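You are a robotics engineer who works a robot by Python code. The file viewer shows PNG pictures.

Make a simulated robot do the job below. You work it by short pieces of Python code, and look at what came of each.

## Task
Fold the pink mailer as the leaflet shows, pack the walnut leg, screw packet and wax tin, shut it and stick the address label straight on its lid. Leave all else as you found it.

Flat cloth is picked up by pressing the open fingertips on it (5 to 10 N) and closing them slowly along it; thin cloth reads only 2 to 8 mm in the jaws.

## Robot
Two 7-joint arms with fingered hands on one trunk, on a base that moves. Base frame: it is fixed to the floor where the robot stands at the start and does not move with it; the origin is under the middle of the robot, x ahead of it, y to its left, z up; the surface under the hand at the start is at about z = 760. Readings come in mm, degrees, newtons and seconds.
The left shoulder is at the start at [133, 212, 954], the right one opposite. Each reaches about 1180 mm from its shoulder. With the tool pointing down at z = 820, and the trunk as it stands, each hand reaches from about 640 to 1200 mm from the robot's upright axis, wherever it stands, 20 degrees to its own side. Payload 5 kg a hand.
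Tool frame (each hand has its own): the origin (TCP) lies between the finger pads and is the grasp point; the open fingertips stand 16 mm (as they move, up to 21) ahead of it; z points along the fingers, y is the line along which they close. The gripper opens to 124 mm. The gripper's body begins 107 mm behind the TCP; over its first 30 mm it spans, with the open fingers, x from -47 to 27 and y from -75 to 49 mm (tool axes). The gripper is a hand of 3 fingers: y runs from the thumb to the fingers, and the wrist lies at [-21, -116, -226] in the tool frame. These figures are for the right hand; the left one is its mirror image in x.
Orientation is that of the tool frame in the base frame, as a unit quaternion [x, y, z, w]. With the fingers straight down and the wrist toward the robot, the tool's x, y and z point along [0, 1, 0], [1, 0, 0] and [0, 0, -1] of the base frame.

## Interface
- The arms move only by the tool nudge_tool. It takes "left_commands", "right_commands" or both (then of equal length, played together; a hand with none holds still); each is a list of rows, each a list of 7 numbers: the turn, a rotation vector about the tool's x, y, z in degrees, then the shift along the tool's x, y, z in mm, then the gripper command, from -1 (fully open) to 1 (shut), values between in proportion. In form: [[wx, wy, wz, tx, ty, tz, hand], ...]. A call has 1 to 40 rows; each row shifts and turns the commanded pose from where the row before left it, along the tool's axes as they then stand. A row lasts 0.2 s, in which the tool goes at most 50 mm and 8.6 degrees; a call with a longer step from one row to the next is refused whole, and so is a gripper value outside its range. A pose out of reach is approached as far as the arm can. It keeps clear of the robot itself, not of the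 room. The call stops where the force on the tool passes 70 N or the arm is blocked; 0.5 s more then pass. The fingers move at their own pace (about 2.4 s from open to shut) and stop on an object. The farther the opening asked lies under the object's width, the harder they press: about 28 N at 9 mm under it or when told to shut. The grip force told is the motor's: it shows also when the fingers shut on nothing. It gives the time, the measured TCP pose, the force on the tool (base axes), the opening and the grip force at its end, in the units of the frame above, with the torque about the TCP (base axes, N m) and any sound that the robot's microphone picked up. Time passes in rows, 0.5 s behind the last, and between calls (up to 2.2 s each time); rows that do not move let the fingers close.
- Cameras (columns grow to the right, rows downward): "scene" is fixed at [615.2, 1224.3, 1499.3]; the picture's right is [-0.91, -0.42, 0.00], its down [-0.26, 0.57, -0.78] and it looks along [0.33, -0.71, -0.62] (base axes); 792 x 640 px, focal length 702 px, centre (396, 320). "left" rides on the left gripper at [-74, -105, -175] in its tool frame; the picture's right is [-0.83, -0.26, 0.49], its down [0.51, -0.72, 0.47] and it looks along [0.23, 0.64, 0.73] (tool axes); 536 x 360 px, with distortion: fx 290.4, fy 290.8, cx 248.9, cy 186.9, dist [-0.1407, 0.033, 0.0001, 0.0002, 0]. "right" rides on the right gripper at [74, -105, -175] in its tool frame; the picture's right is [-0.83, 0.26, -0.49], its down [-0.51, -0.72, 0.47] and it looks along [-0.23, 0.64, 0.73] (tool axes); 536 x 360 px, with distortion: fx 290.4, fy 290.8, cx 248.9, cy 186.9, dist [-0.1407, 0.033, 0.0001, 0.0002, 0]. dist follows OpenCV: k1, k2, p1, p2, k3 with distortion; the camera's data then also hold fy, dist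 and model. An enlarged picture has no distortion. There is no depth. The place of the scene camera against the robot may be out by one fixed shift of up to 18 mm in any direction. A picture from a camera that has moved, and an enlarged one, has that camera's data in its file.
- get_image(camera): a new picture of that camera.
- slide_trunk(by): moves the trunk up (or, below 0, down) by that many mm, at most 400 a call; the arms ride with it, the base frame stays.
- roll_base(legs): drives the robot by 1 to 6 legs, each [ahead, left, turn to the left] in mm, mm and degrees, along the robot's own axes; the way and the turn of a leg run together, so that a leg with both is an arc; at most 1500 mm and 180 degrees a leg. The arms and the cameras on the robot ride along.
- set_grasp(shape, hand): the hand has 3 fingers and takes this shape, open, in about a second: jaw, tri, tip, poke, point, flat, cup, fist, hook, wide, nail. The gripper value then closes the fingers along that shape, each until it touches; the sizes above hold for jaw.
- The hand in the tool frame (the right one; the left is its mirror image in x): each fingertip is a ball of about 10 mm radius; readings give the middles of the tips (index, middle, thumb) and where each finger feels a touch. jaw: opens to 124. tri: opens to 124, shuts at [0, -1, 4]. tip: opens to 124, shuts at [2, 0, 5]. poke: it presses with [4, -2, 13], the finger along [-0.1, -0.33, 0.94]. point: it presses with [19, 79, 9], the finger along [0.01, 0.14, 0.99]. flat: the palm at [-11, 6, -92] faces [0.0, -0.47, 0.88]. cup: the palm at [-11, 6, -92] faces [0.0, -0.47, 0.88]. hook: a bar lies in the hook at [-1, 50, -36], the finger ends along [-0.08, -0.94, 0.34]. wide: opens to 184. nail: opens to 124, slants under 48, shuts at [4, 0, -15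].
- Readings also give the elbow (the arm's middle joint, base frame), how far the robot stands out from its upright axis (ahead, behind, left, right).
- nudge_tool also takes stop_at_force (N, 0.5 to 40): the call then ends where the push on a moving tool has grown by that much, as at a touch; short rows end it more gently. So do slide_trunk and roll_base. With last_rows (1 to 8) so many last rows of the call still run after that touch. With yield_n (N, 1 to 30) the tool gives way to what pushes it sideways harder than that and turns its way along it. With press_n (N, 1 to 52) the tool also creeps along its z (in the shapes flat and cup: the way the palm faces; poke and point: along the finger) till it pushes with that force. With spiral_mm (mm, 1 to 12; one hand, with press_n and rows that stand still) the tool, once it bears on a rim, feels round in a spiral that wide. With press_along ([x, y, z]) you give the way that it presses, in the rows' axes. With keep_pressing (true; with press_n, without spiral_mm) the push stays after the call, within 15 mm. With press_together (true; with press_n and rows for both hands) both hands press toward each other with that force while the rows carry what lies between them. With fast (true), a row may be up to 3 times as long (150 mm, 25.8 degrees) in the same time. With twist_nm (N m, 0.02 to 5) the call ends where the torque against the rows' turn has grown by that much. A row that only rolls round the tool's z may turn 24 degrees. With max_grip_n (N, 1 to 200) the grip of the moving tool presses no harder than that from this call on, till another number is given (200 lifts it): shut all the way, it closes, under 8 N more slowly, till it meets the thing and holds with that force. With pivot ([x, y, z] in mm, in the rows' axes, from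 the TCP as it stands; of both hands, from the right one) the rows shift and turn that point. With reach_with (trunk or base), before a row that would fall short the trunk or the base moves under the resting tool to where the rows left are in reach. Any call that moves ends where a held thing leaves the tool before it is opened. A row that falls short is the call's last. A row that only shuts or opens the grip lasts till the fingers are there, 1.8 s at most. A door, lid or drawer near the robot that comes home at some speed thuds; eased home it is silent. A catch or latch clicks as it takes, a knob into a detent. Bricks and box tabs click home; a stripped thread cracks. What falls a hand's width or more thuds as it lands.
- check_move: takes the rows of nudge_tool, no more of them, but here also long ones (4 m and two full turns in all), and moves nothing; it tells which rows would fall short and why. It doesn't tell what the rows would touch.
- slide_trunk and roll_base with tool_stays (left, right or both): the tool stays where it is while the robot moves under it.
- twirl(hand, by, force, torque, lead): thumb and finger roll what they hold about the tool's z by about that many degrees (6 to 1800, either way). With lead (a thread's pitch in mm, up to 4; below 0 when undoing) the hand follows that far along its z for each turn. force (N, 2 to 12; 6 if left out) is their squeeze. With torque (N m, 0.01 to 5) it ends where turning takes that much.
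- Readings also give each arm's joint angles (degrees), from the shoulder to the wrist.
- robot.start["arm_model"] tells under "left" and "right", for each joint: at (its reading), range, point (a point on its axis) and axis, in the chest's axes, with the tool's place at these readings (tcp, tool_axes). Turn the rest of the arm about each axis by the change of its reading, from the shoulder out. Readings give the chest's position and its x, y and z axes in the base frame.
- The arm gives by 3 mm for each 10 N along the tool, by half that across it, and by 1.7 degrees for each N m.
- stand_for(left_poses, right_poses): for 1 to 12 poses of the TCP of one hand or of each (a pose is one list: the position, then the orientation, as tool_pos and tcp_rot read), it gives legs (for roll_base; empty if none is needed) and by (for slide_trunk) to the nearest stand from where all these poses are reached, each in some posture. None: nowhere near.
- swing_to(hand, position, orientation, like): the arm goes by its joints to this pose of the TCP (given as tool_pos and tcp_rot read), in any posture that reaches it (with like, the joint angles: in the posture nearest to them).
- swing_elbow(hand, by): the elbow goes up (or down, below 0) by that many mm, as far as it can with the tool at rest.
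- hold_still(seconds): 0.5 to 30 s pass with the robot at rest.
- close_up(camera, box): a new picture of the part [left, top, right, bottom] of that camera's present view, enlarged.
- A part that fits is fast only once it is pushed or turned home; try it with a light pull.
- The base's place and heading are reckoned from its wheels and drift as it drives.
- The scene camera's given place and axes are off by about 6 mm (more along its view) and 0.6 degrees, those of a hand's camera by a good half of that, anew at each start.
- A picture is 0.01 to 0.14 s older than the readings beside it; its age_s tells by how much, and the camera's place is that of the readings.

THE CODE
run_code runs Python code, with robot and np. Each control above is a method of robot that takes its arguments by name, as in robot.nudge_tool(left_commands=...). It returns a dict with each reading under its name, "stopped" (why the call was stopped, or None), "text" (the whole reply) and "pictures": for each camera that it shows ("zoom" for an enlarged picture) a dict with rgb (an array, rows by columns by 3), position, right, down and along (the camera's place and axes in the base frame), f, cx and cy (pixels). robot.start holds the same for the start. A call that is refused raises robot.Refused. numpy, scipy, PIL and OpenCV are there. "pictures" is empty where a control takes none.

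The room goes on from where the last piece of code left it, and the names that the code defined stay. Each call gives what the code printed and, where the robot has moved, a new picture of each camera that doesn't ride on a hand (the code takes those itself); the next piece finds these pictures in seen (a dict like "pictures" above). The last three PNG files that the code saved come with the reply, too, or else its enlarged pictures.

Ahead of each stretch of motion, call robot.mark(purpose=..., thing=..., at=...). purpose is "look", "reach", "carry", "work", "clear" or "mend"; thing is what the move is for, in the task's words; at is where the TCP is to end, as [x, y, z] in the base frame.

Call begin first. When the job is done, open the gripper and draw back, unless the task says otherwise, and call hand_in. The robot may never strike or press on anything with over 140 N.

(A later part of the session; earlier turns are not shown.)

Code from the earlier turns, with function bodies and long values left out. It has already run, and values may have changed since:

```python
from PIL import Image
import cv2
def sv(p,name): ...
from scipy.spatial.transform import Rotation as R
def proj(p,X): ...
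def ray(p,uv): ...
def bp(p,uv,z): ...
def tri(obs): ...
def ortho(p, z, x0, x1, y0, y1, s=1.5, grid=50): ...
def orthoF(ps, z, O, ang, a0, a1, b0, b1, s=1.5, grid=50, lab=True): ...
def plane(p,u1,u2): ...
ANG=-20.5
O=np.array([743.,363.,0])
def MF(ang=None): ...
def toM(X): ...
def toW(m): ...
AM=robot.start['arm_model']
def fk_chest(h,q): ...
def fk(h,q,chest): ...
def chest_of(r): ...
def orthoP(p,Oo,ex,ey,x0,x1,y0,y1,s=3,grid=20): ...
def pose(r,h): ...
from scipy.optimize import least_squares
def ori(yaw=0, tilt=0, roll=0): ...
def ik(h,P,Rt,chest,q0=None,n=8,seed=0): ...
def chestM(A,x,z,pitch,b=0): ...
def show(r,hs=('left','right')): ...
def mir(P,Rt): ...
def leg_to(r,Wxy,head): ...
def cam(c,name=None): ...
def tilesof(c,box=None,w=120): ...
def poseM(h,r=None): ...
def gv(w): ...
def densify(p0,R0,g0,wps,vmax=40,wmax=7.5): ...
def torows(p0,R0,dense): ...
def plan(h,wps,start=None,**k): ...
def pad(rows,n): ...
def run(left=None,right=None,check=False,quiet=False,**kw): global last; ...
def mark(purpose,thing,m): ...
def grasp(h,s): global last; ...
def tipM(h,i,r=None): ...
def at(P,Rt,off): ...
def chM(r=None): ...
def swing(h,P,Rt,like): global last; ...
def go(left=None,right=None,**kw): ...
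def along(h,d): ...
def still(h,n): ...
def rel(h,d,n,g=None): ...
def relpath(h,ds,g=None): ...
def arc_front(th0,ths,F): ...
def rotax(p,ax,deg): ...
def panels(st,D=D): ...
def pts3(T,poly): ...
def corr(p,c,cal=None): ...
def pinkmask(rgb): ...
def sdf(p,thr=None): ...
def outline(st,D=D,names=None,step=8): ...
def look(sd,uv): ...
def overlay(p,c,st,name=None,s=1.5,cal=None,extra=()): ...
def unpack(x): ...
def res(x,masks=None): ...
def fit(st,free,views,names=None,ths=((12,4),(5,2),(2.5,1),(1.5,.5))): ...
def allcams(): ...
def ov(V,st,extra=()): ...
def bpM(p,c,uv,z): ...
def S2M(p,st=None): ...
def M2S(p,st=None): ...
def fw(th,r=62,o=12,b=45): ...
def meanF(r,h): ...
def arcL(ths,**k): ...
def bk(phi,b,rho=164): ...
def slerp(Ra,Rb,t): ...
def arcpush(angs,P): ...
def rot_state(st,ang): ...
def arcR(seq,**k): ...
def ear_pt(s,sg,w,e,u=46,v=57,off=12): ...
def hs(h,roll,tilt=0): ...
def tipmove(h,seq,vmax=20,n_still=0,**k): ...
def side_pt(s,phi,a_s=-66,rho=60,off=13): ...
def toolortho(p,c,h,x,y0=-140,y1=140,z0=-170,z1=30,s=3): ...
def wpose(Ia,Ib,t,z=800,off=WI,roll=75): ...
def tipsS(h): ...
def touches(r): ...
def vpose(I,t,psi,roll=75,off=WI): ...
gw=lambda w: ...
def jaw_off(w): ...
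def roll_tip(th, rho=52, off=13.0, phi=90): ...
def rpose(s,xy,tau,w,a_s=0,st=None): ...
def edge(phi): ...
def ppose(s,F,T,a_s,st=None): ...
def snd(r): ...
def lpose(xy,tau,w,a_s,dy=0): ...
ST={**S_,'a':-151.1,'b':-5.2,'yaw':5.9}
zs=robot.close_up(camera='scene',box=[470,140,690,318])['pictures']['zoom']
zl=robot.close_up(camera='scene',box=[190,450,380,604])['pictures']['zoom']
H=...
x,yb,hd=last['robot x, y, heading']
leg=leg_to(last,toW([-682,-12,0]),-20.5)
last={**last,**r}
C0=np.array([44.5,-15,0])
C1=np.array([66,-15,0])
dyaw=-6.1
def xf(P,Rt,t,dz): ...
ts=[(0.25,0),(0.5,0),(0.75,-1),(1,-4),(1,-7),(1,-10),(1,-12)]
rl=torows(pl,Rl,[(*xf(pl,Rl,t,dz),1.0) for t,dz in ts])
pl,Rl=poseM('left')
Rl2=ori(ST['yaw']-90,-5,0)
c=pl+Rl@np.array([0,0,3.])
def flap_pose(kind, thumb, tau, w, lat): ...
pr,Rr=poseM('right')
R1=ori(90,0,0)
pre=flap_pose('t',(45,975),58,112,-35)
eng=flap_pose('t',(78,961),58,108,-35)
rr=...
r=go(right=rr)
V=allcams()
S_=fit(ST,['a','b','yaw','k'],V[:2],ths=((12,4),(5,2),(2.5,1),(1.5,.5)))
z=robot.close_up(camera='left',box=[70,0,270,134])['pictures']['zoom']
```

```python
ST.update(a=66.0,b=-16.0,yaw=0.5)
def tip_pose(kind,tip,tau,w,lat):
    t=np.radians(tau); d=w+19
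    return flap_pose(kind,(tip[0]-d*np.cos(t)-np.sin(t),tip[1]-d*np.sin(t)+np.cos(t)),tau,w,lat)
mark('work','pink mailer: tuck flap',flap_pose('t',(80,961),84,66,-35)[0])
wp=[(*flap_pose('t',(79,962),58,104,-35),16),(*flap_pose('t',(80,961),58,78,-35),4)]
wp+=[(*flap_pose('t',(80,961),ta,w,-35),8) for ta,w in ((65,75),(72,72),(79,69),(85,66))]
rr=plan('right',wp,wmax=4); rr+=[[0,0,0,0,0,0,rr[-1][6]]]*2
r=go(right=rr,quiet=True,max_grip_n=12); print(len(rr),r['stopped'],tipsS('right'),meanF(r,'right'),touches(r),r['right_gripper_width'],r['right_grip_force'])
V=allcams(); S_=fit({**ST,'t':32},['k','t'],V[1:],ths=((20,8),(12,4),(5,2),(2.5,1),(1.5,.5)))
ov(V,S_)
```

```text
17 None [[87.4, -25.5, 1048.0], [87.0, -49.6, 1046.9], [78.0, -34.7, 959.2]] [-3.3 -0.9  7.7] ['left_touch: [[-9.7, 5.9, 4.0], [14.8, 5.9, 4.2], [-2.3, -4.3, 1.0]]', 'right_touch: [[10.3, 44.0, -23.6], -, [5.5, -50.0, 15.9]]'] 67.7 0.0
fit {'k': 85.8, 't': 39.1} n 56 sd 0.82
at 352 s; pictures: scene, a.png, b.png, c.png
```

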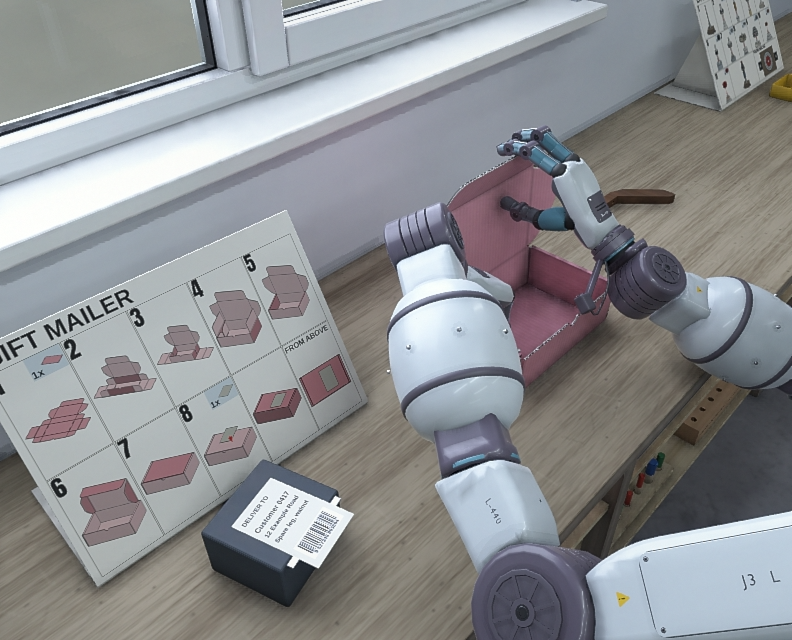

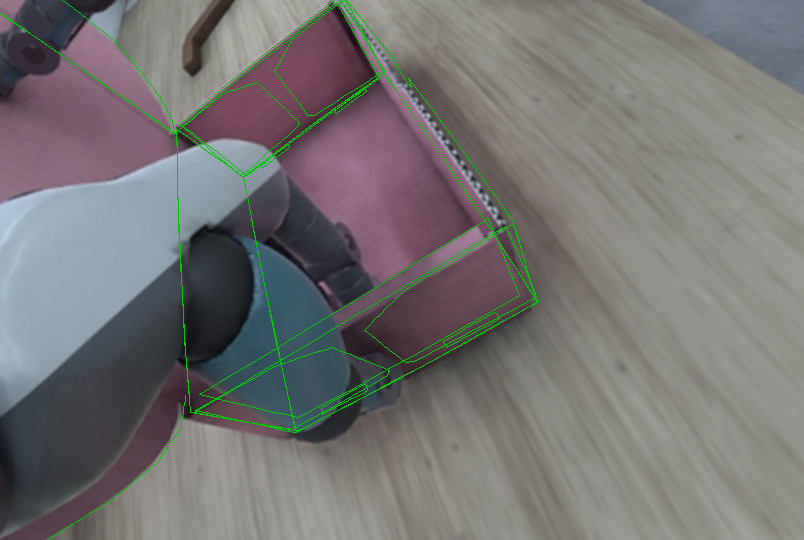

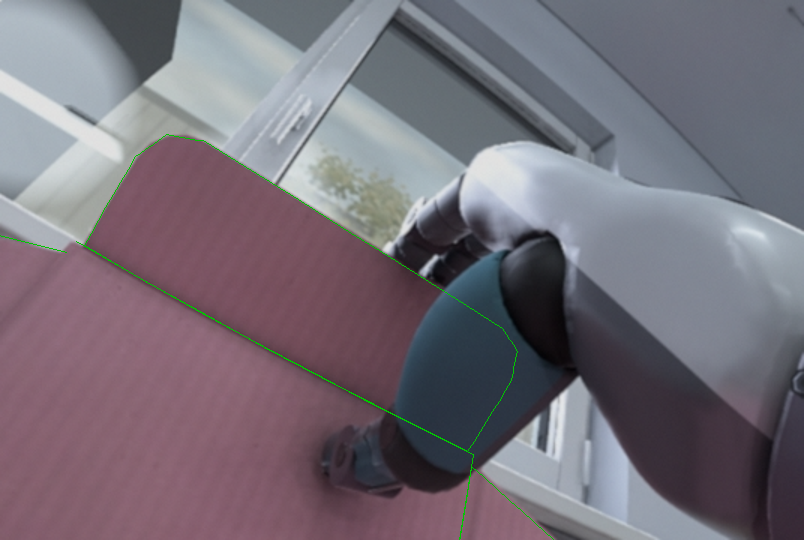

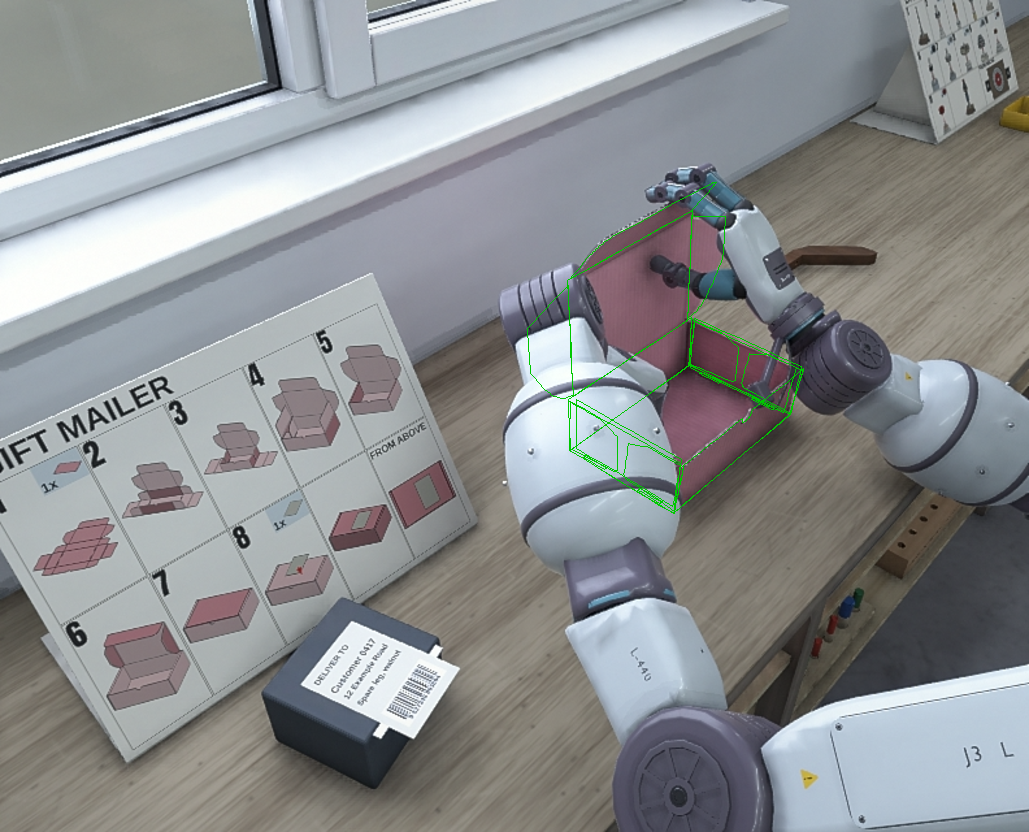

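```python
seq=[((69,1035),84),((59,1021),83),((47,1011),81),((38,1000),79),((35,992),78)]
wp=[(*tip_pose('t',p,ta,66,-35),9) for p,ta in seq]
mark('work','pink mailer: tuck flap',wp[-1][0])
rr=plan('right',wp,wmax=4); rr+=[[0,0,0,0,0,0,rr[-1][6]]]*2
r=go(right=rr,quiet=True); print(len(rr),r['stopped'],tipsS('right'),meanF(r,'right'),touches(r),r['right_gripper_width'],r['right_grip_force'])
V=allcams(); S_=fit({**ST,'t':98,'k':88,'lid':2},['k','lid','t'],V,ths=((20,8),(12,4),(5,2),(2.5,1),(1.5,.5)))
ov(V,S_)
```

```text
12 None [[35.7, -26.7, 992.9], [36.7, -50.9, 995.2], [19.0, -34.6, 908.9]] [-0.7 -0.   6.5] ['left_touch: [[-9.5, 5.6, 3.5], [14.4, 5.6, 3.4], [-1.8, -3.9, 0.9]]', 'right_touch: [[8.3, 35.1, 7.4], [-15.9, 34.0, 8.1], -]'] 66.4 0.0
fit {'k': 78.0, 'lid': 19.7, 't': 91.5} n 86 sd 0.81
at 355 s; pictures: scene, a.png, b.png, c.png
```

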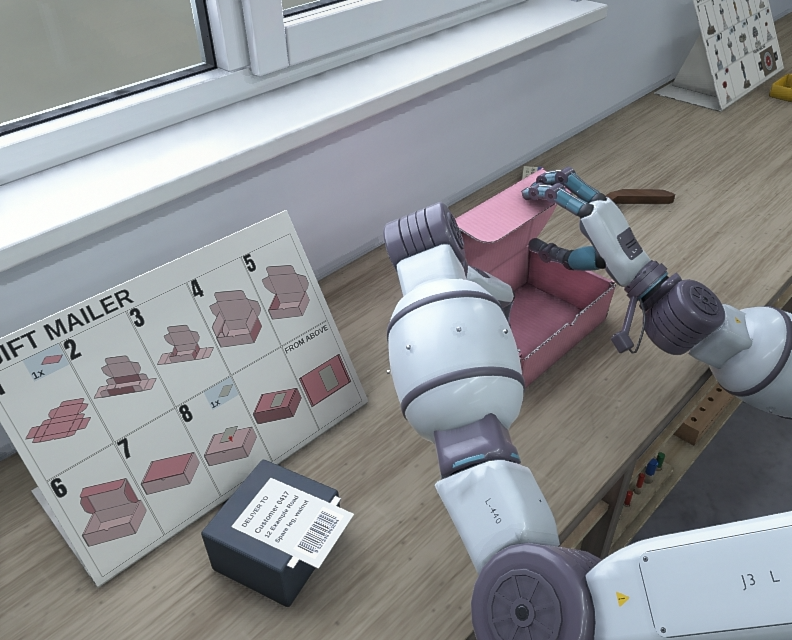

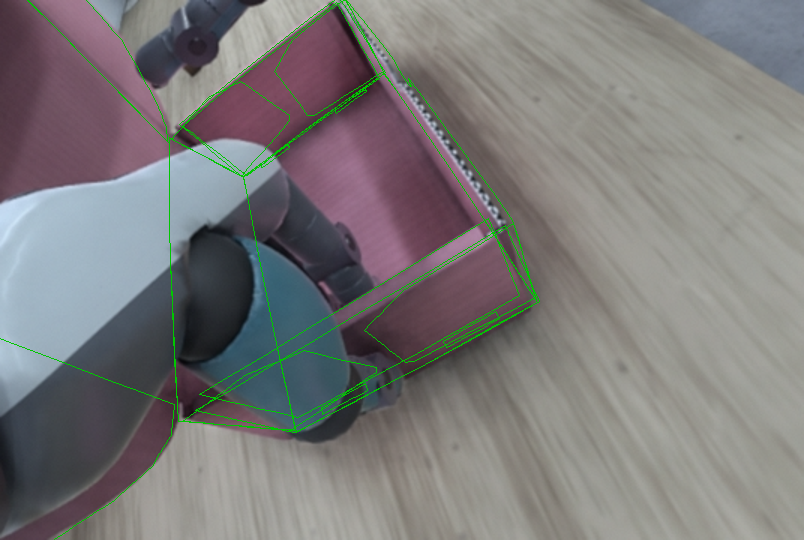

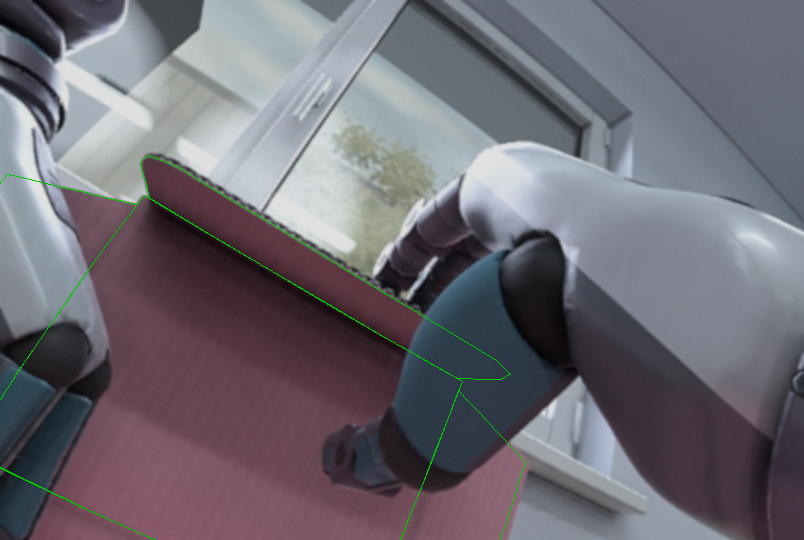

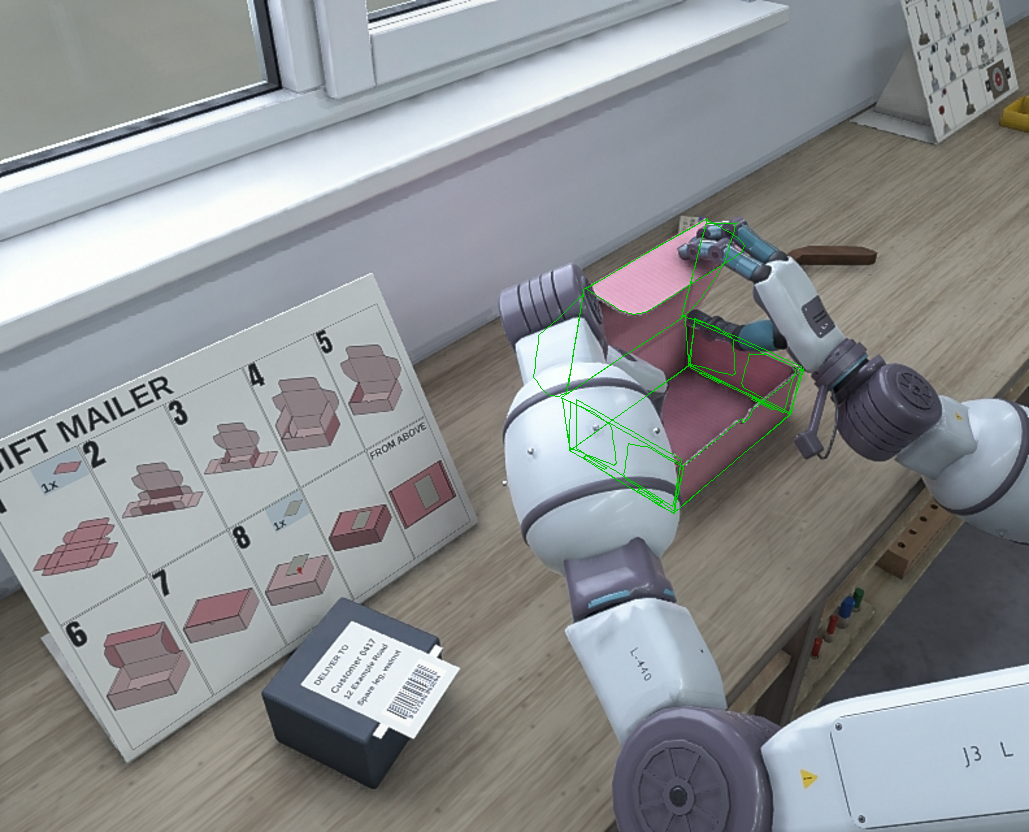

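```python
w2=tip_pose('t',(32,1064),72,85,-55); w4=flap_pose('R',(25,92),58,112,934)
wp=[(*tip_pose('t',(46,1015),79,70,-35),14),(*tip_pose('t',(50,1042),76,76,-38),16),(*w2,25),(S2M((25,-120,985)),slerp(w2[1],w4[1],0.5),gv(100),35),(*w4,30)]
mark('reach','pink mailer: right dust flap',w4[0])
rr=plan('right',wp)
r=go(right=rr); print(len(rr),tipsS('right'),touches(r))
V=allcams(); S_=fit({**ST,'t':48,'k':85.5,'lid':2},['lid','t','dR'],V,ths=((20,8),(12,4),(5,2),(2.5,1),(1.5,.5)))
ov(V,S_)
```

```text
t 359.5 stopped: None
right M [ 126.2 -164.7  929.6] y [ 0.53 -0.85 -0.01] z [ 0.85  0.53 -0.01] F [ 0.3 -0.1 -0.3] w 111.8 gf 0.1 q [38, 11, -12, 118, -25, -39, 123]
  | left_still pressing with: 14
  | left_touch: [[-9.2, 6.3, 4.1], [14.4, 6.3, 3.0], [-2.3, -3.2, 1.0]]
  | right joints allow a turn about the tool's z of: [130.0, -300.0]
20 [[97.7, -202.3, 938.1], [97.7, -202.5, 912.7], [26.9, -90.2, 929.9]] ['left_touch: [[-9.2, 6.3, 4.1], [14.4, 6.3, 3.0], [-2.3, -3.2, 1.0]]']
fit {'lid': -1.6, 't': 51.2, 'dR': 4.7} n 89 sd 0.81
at 359 s; pictures: scene, a.png, b.png, c.png
```

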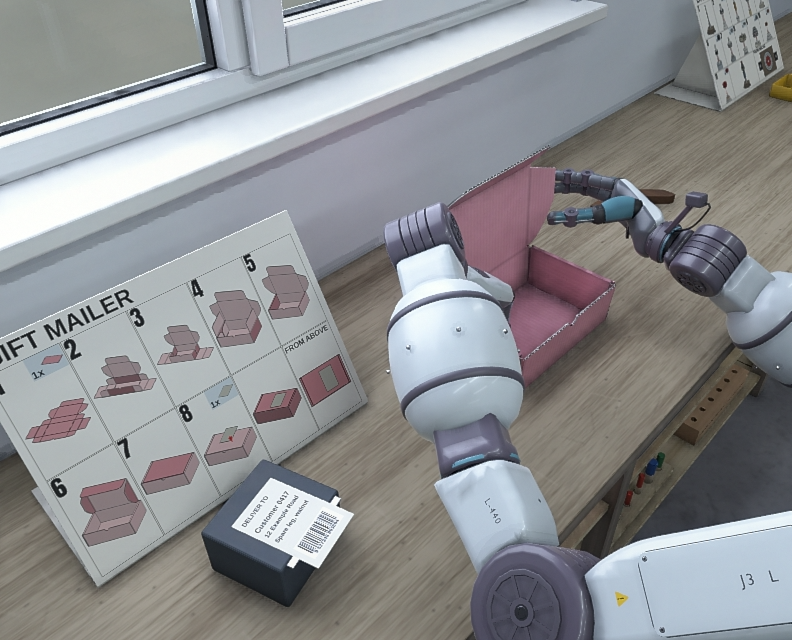

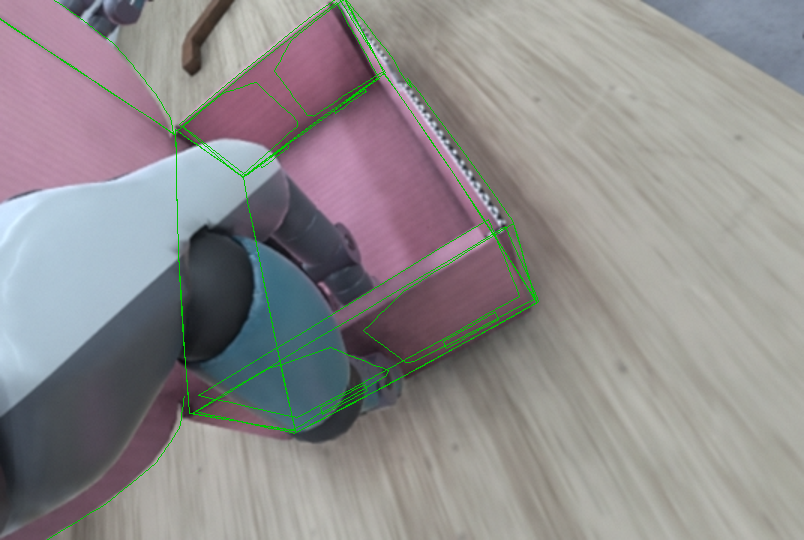

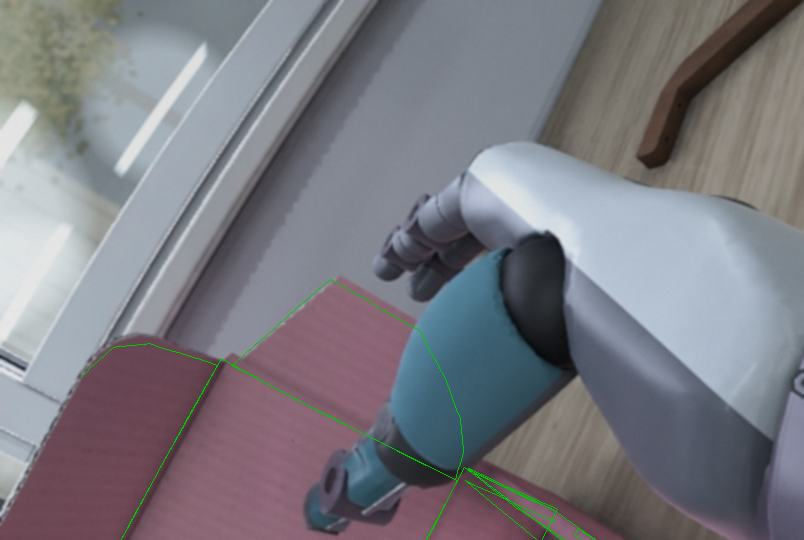

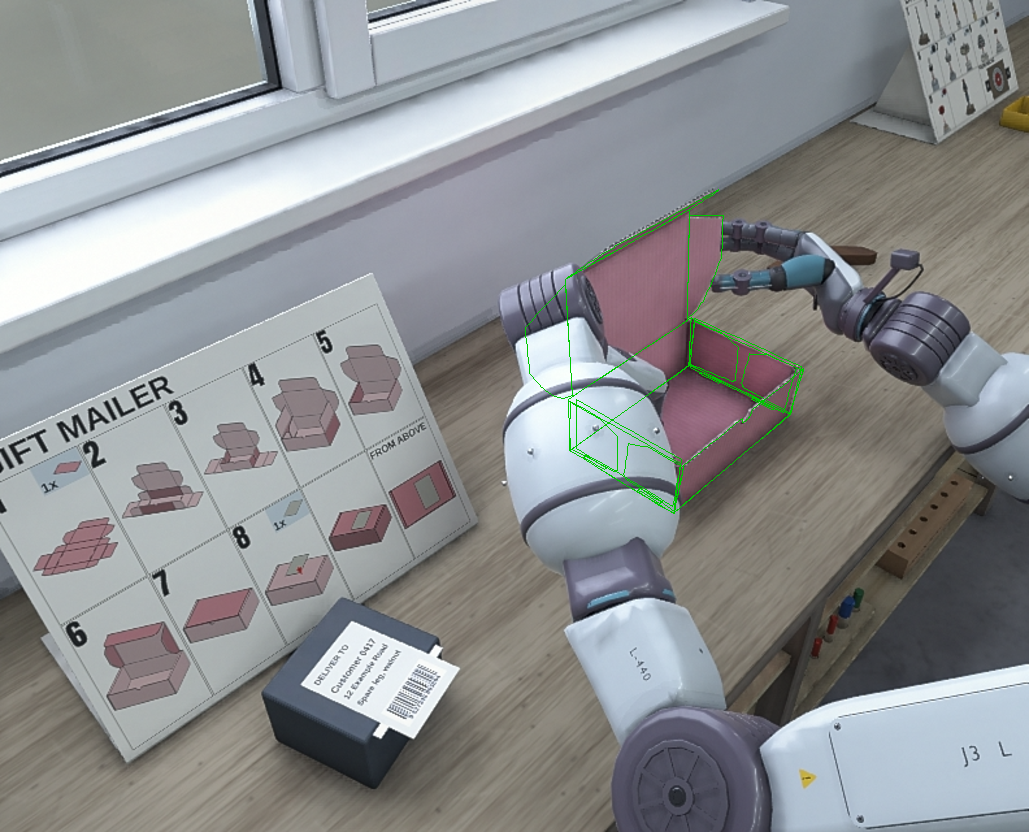

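```python
ST={**S_}
ZLEG=[(robot.close_up(camera='right',box=[400,0,536,130])['pictures']['zoom'],'right'),(robot.close_up(camera='left',box=[90,0,190,67])['pictures']['zoom'],'left'),(robot.close_up(camera='scene',box=[570,160,700,265])['pictures']['zoom'],'scene')]
mark('work','pink mailer: right dust flap',flap_pose('R',(80,86),90,58,930)[0])
wp=[(*flap_pose('R',(62,88),62,108,931),20),(*flap_pose('R',(79,86),65,96,930),8),(*flap_pose('R',(80,86),65,71,930),4)]
wp+=[(*flap_pose('R',(80,86),ta,w,930),8) for ta,w in ((72,67),(78,64),(84,61),(90,58))]
wp+=[(*tip_pose('R',(73,155),88,58,930),8),(*tip_pose('R',(63,144),85,58,930),8)]
rr=plan('right',wp,wmax=4); rr+=[[0,0,0,0,0,0,rr[-1][6]]]*2
r=go(right=rr,quiet=True); print(len(rr),r['stopped'],tipsS('right'),meanF(r,'right'),touches(r),r['right_gripper_width'],r['right_grip_force'])
V=allcams(); S_=fit({**ST,'dR':60},['lid','dR'],V,ths=((20,8),(12,4),(5,2),(2.5,1),(1.5,.5)))
overlay(*V[2],S_,'c.png',s=1.3)
I=[orthoF(corr(p,c),780,O,ANG,60,240,-600,-380,s=2.4,grid=20) for p,c in ZLEG]
W=Image.new('RGB',(I[0].size[0]*2,I[0].size[1]*2)); [W.paste(x,((i%2)*x.size[0],(i//2)*x.size[1])) for i,x in enumerate(I)]; W.save('a.png')
```

```text
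23 stopped in row 16 (right hand): the arm was blocked (forearm on something outside); the commanded pose is now the measured one [[87.4, -174.7, 944.0], [84.5, -163.0, 919.3], [76.7, -95.6, 935.0]] [ 1.1 -4.2  1.3] ['left_touch: [[-8.6, 5.6, 5.3], [14.4, 5.7, 3.0], [-1.0, -4.2, 0.5]]', 'right_touch: [[10.4, 45.0, -14.5], [-14.8, 44.4, -17.6], -]'] 61.2 11.6
fit {'lid': -0.0, 'dR': 24.6} n 90 sd 0.9
at 363 s; hardest press of base, trunk or arm so far: 35 N; pictures: scene, c.png, a.png
```

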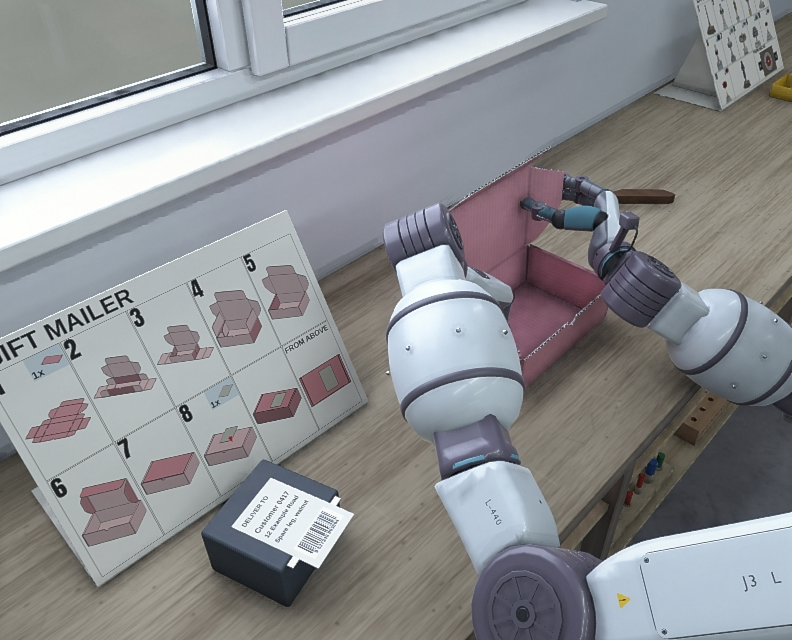

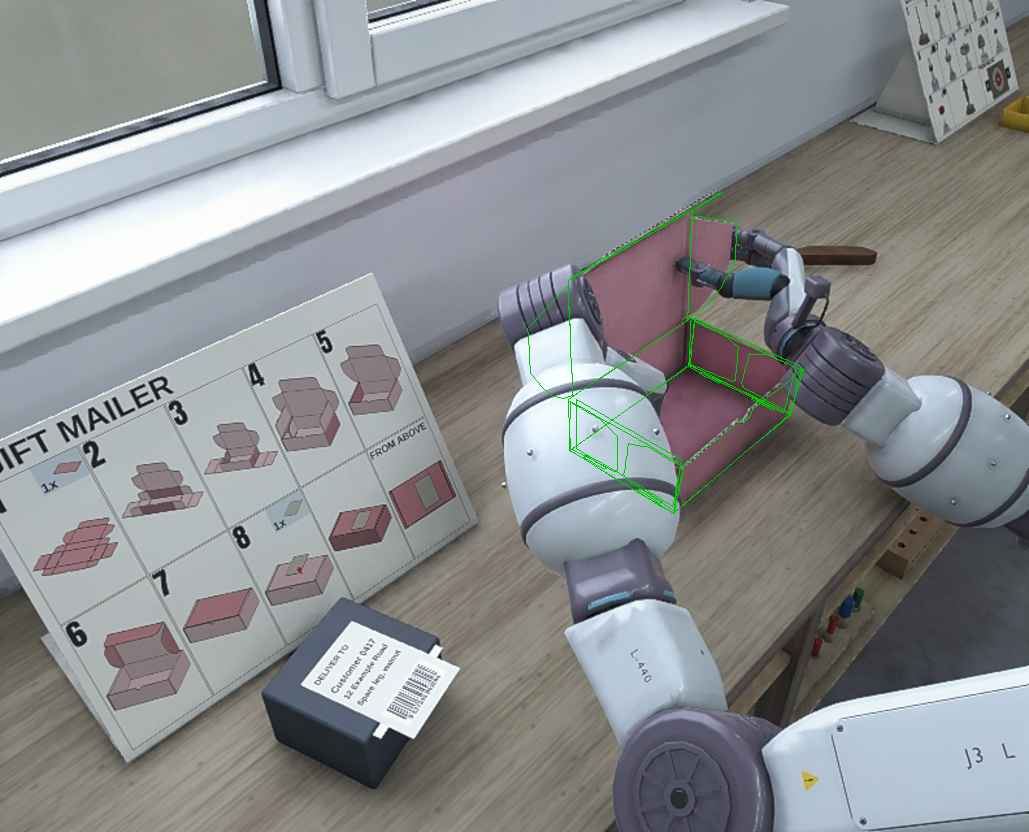

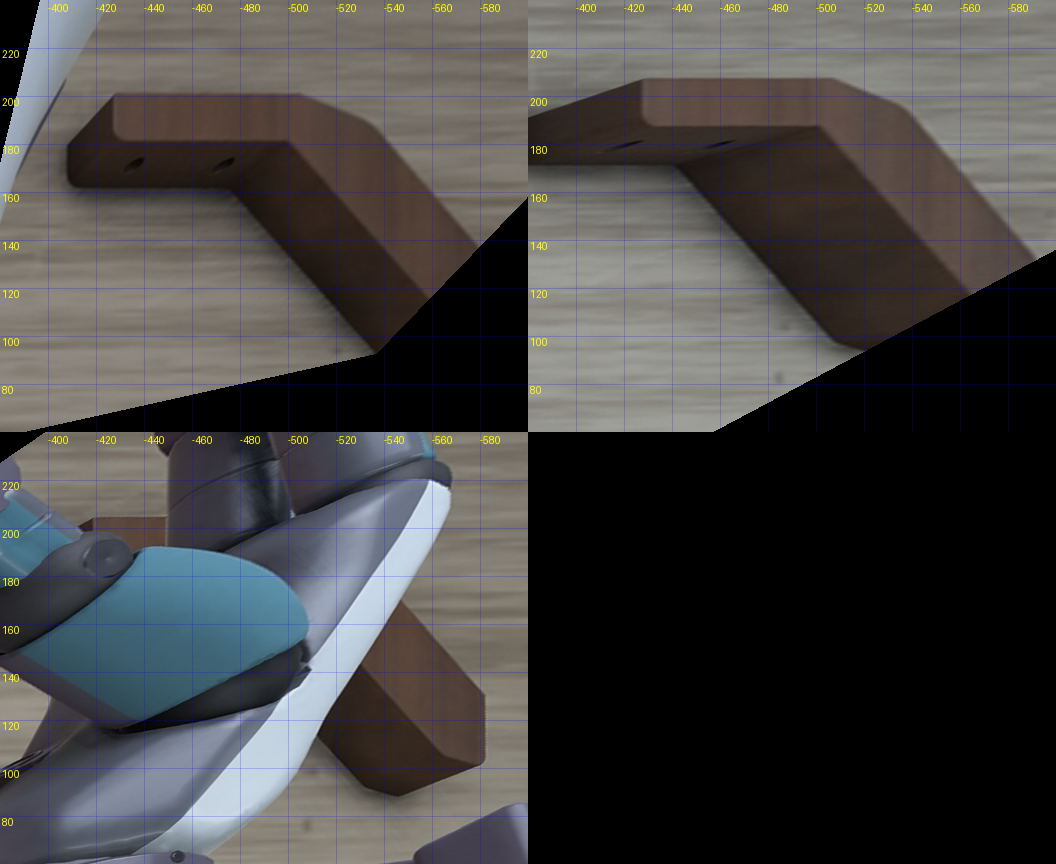

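```python
import inspect
V=allcams()
for p,c in V: Image.fromarray(p['rgb']).resize((p['rgb'].shape[1]*3//2,p['rgb'].shape[0]*3//2),Image.BICUBIC).save(c+'.png')
print(toM(last['right_elbow']),toM(last['left_elbow']), poseM('right'), tipsS('right'))
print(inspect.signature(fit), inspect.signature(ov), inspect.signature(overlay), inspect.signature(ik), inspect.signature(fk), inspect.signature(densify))
```

```text
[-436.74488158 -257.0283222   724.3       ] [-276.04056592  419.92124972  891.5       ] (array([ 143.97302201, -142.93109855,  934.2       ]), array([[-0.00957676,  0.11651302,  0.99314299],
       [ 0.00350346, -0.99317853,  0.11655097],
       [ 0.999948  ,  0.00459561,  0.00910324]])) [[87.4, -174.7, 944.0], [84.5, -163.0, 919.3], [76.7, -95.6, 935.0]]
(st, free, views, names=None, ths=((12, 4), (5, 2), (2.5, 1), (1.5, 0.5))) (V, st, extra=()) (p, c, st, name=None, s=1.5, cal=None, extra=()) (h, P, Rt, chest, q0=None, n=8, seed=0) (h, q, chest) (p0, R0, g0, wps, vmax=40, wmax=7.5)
at 363 s; hardest press of base, trunk or arm so far: 35 N; pictures: left.png, right.png, scene.png
```

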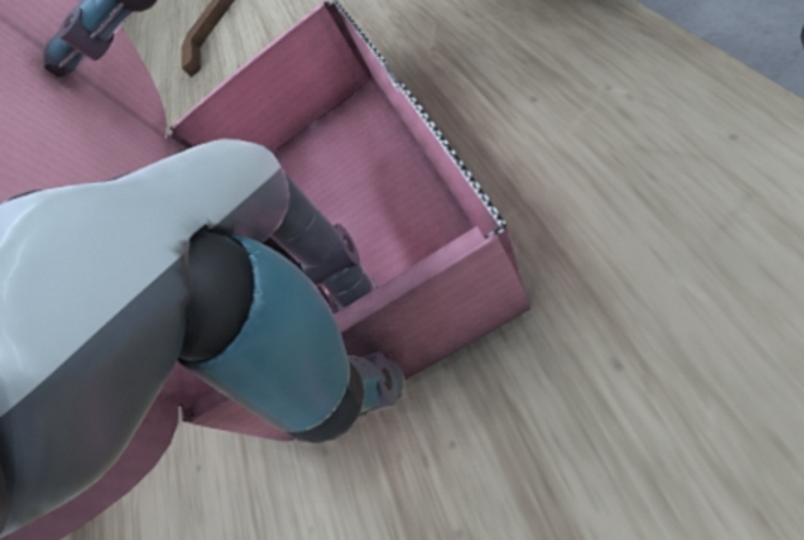

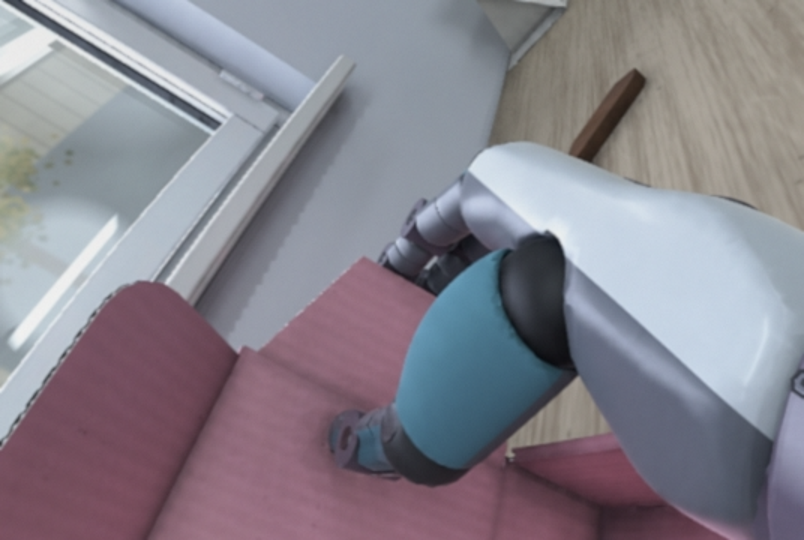

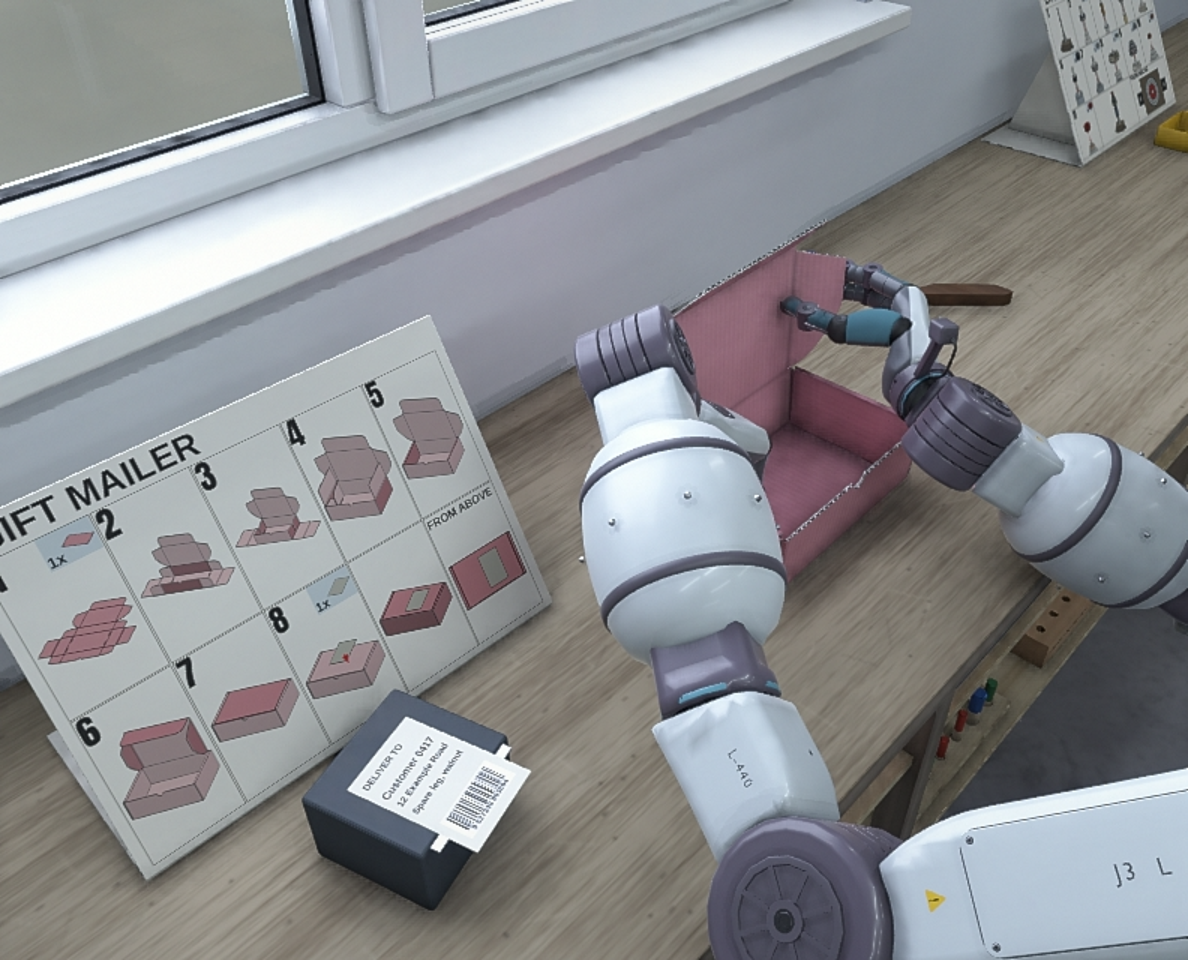

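```python
def ik_el(h,P,Rt,ez,q0,chest=None):
    chest=chest or chM(); rg=np.array(AM[h]['range'])
    def f(q):
        p,Rm,pts,_=fk(h,q,chest)
        return np.r_[(p-P),R.from_matrix(Rm@Rt.T).as_rotvec()*300,0.1*(pts[3][2]-ez)]
    s=least_squares(f,np.clip(q0,rg[:,0]+.5,rg[:,1]-.5),bounds=(rg[:,0],rg[:,1]),max_nfev=100)
    p,Rm,pts,_=fk(h,s.x,chest)
    return s.x,np.linalg.norm(s.fun[:6]),pts
q=np.array(last['right_joint angles']); P,Rt=poseM('right')
print(fk('right',q,chM())[2].round())
for name,(P,Rt) in dict(now=(P,Rt),a=tip_pose('R',(73,155),88,58,930)[:2],b=tip_pose('R',(63,144),85,58,930)[:2]).items():
    q0=q.copy(); print(name,P.round())
    for ez in range(725,1150,50):
        q0,e,pts=ik_el('right',P,Rt,ez,q0); print(ez,q0.round(),round(e,1),pts[3].round(),pts[4].round(),pts[5].round())
```

```text
[[-598. -136. 1176.]
 [-597. -220. 1176.]
 [-559. -236. 1038.]
 [-439. -257.  725.]
 [-315. -191.  764.]
 [ -92.  -54.  911.]
 [ -45.  -82.  912.]]
now [ 144. -143.  934.]
725 [ 47.   7. -27. 109. -61. -66. 148.] 0.0 [-438. -261.  725.] [-315. -194.  764.] [-93. -54. 910.]
775 [ 57.  21. -43. 109. -53. -81. 158.] 0.0 [-378. -366.  775.] [-271. -269.  800.] [-93. -54. 910.]
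825 [ 65.  28. -54. 109. -46. -90. 166.] 0.0 [-335. -416.  825.] [-241. -305.  835.] [-93. -54. 910.]
875 [ 73.  32. -65. 109. -40. -96. 172.] 0.1 [-302. -443.  871.] [-217. -325.  869.] [-93. -54. 910.]
925 [ 74.  32. -65. 109. -40. -96. 172.] 1.0 [-301. -444.  873.] [-216. -325.  870.] [-93. -54. 911.]
975 [ 74.  32. -66. 109. -40. -96. 172.] 1.9 [-299. -445.  875.] [-215. -326.  872.] [-93. -54. 912.]
1025 [ 74.  32. -66. 109. -39. -96. 172.] 2.8 [-298. -446.  877.] [-214. -326.  873.] [-93. -54. 913.]
1075 [ 75.  32. -66. 109. -39. -96. 172.] 3.8 [-297. -446.  878.] [-213. -327.  875.] [-93. -54. 914.]
1125 [ 75.  32. -66. 109. -39. -97. 172.] 4.7 [-296. -447.  880.] [-213. -327.  876.] [-93. -54. 914.]
a [ 135. -132.  930.]
725 [ 47.   5. -29. 108. -65. -71. 149.] 0.0 [-435. -244.  725.] [-314. -173.  763.] [-96. -26. 909.]
775 [ 58.  19. -45. 108. -55. -87. 159.] 0.0 [-368. -349.  775.] [-265. -248.  799.] [-96. -26. 909.]
825 [ 67.  26. -57. 108. -47. -96. 166.] 0.0 [-323. -397.  825.] [-233. -283.  835.] [-96. -26. 909.]
875 [  75.   29.  -67.  108.  -40. -102.  172.] 0.1 [-288. -424.  871.] [-208. -302.  868.] [-96. -26. 909.]
925 [  75.   29.  -68.  108.  -40. -102.  172.] 1.0 [-287. -424.  873.] [-207. -302.  869.] [-96. -26. 909.]
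975 [  76.   29.  -68.  108.  -40. -103.  172.] 1.9 [-286. -425.  874.] [-206. -303.  871.] [-96. -26. 910.]
1025 [  76.   30.  -68.  108.  -40. -103.  172.] 2.8 [-285. -426.  876.] [-206. -303.  872.] [-96. -26. 911.]
1075 [  76.   30.  -68.  108.  -39. -103.  172.] 3.7 [-283. -426.  878.] [-205. -304.  874.] [-96. -26. 912.]
1125 [  76.   30.  -69.  108.  -39. -103.  172.] 4.5 [-282. -427.  879.] [-204. -304.  875.] [-96. -26. 912.]
b [ 123. -122.  930.]
725 [ 47.   8. -31. 110. -63. -72. 149.] 0.0 [-439. -265.  725.] [-322. -187.  763.] [-113.  -28.  909.]
775 [ 57.  20. -46. 110. -54. -86. 159.] 0.0 [-374. -360.  775.] [-275. -256.  799.] [-113.  -28.  909.]
825 [ 66.  27. -58. 110. -47. -95. 166.] 0.0 [-328. -406.  825.] [-242. -289.  835.] [-113.  -28.  909.]
875 [  74.   30.  -68.  110.  -40. -101.  172.] 0.1 [-293. -431.  871.] [-217. -307.  868.] [-113.  -28.  909.]
925 [  75.   30.  -68.  110.  -40. -101.  172.] 1.0 [-292. -432.  873.] [-216. -307.  869.] [-113.  -28.  909.]
975 [  75.   30.  -69.  110.  -40. -101.  172.] 1.9 [-291. -432.  874.] [-215. -307.  871.] [-113.  -28.  910.]
1025 [  75.   31.  -69.  110.  -40. -102.  172.] 2.8 [-290. -433.  876.] [-214. -308.  872.] [-113.  -28.  911.]
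1075 [  76.   31.  -69.  111.  -39. -102.  172.] 3.7 [-288. -433.  878.] [-214. -308.  874.] [-113.  -28.  912.]
1125 [  76.   31.  -70.  111.  -39. -102.  172.] 4.6 [-287. -434.  879.] [-213. -309.  875.] [-113.  -28.  913.]
at 363 s; hardest press of base, trunk or arm so far: 35 N; pictures: none, as the robot has not moved
```

```python
mark('mend','right dust flap of the mailer',poseM('right')[0])
r=robot.swing_elbow(hand='right',by=125); last={**last,**r}; print(r['text'][-900:]); print(toM(last['right_elbow']),tipsS('right'))
```

```text
e: [-0.9, -4.4, 1.0]
right_ft_torque: [0.0, 0.04, 0.06]
right_gripper_width: 57.7
right_grip_force: 0.1
right_shape: jaw
right_fingertips: [[8.5, 36.9, 5.5], [-15.4, 38.8, 5.7], [0.1, -40.0, 4.1]]
right_touch: [[10.6, 38.1, -16.0], -, -]
right_joint angles: [49.2, 10.6, -30.4, 109.0, -59.6, -69.7, 150.6]
right_elbow: [247.8, 236.6, 734.8]
right hand out of reach, approached as far as the arm can: row 1
the right forearm leant on something, up to 32 N
trunk travel left (down, up): [-369.0, 195.0]
robot x, y, heading: [102.9, 593.2, -20.5]
stands out: [847.0, 282.0, 524.0, 362.0]
chest position: [164.5, 570.5, 1185.8]
chest axes: [[0.7999, -0.2968, -0.5216], [0.3475, 0.9377, -0.0007], [0.4893, -0.1808, 0.8532]]
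hardest press of base, trunk or arm so far: 35 N
stops so far: 2
stopped (right hand): the arm was blocked (forearm on something outside); the commanded pose is now the measured one
[-419.57385512 -291.81805992  734.8       ] [[87.7, -164.2, 945.7], [88.5, -166.2, 921.8], [78.3, -87.9, 936.7]]
at 364 s; hardest press of base, trunk or arm so far: 35 N; pictures: scene
```

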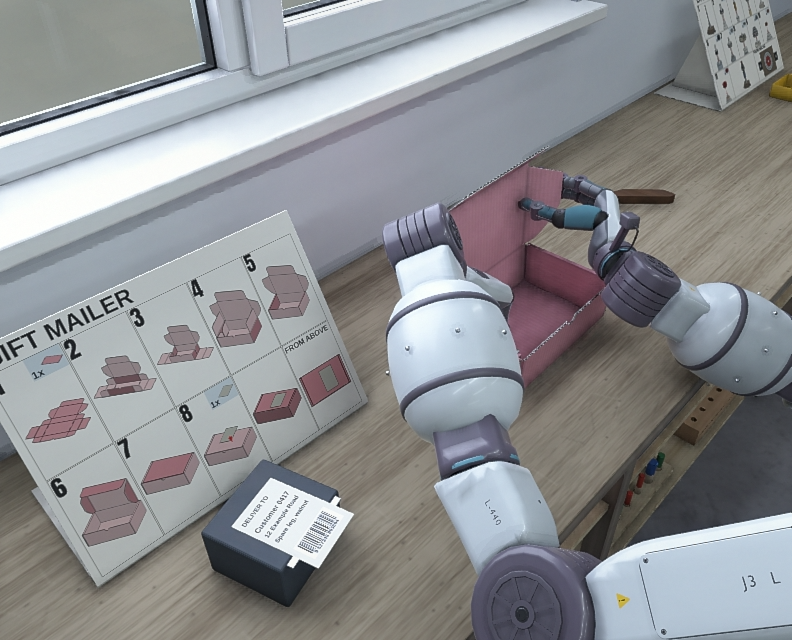

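```python
z=robot.close_up(camera='scene',box=[592,260,792,520])['pictures']['zoom']
Image.fromarray(z['rgb']).save('z.png')
p0=robot.start['pictures']['scene']
Image.fromarray(p0['rgb']).resize((1188,960),Image.BICUBIC).save('s0.png')
q=np.array(last['right_joint angles']); pts=fk('right',q,chM())[2]; print(pts.round())
ps=robot.get_image(camera='scene')['pictures']['scene']
```

```text
[[-597. -136. 1175.]
 [-597. -220. 1176.]
 [-554. -246. 1041.]
 [-423. -290.  734.]
 [-303. -215.  771.]
 [ -92.  -55.  911.]
 [ -44.  -83.  912.]]
at 364 s; hardest press of base, trunk or arm so far: 35 N; pictures: z.png, s0.png
```

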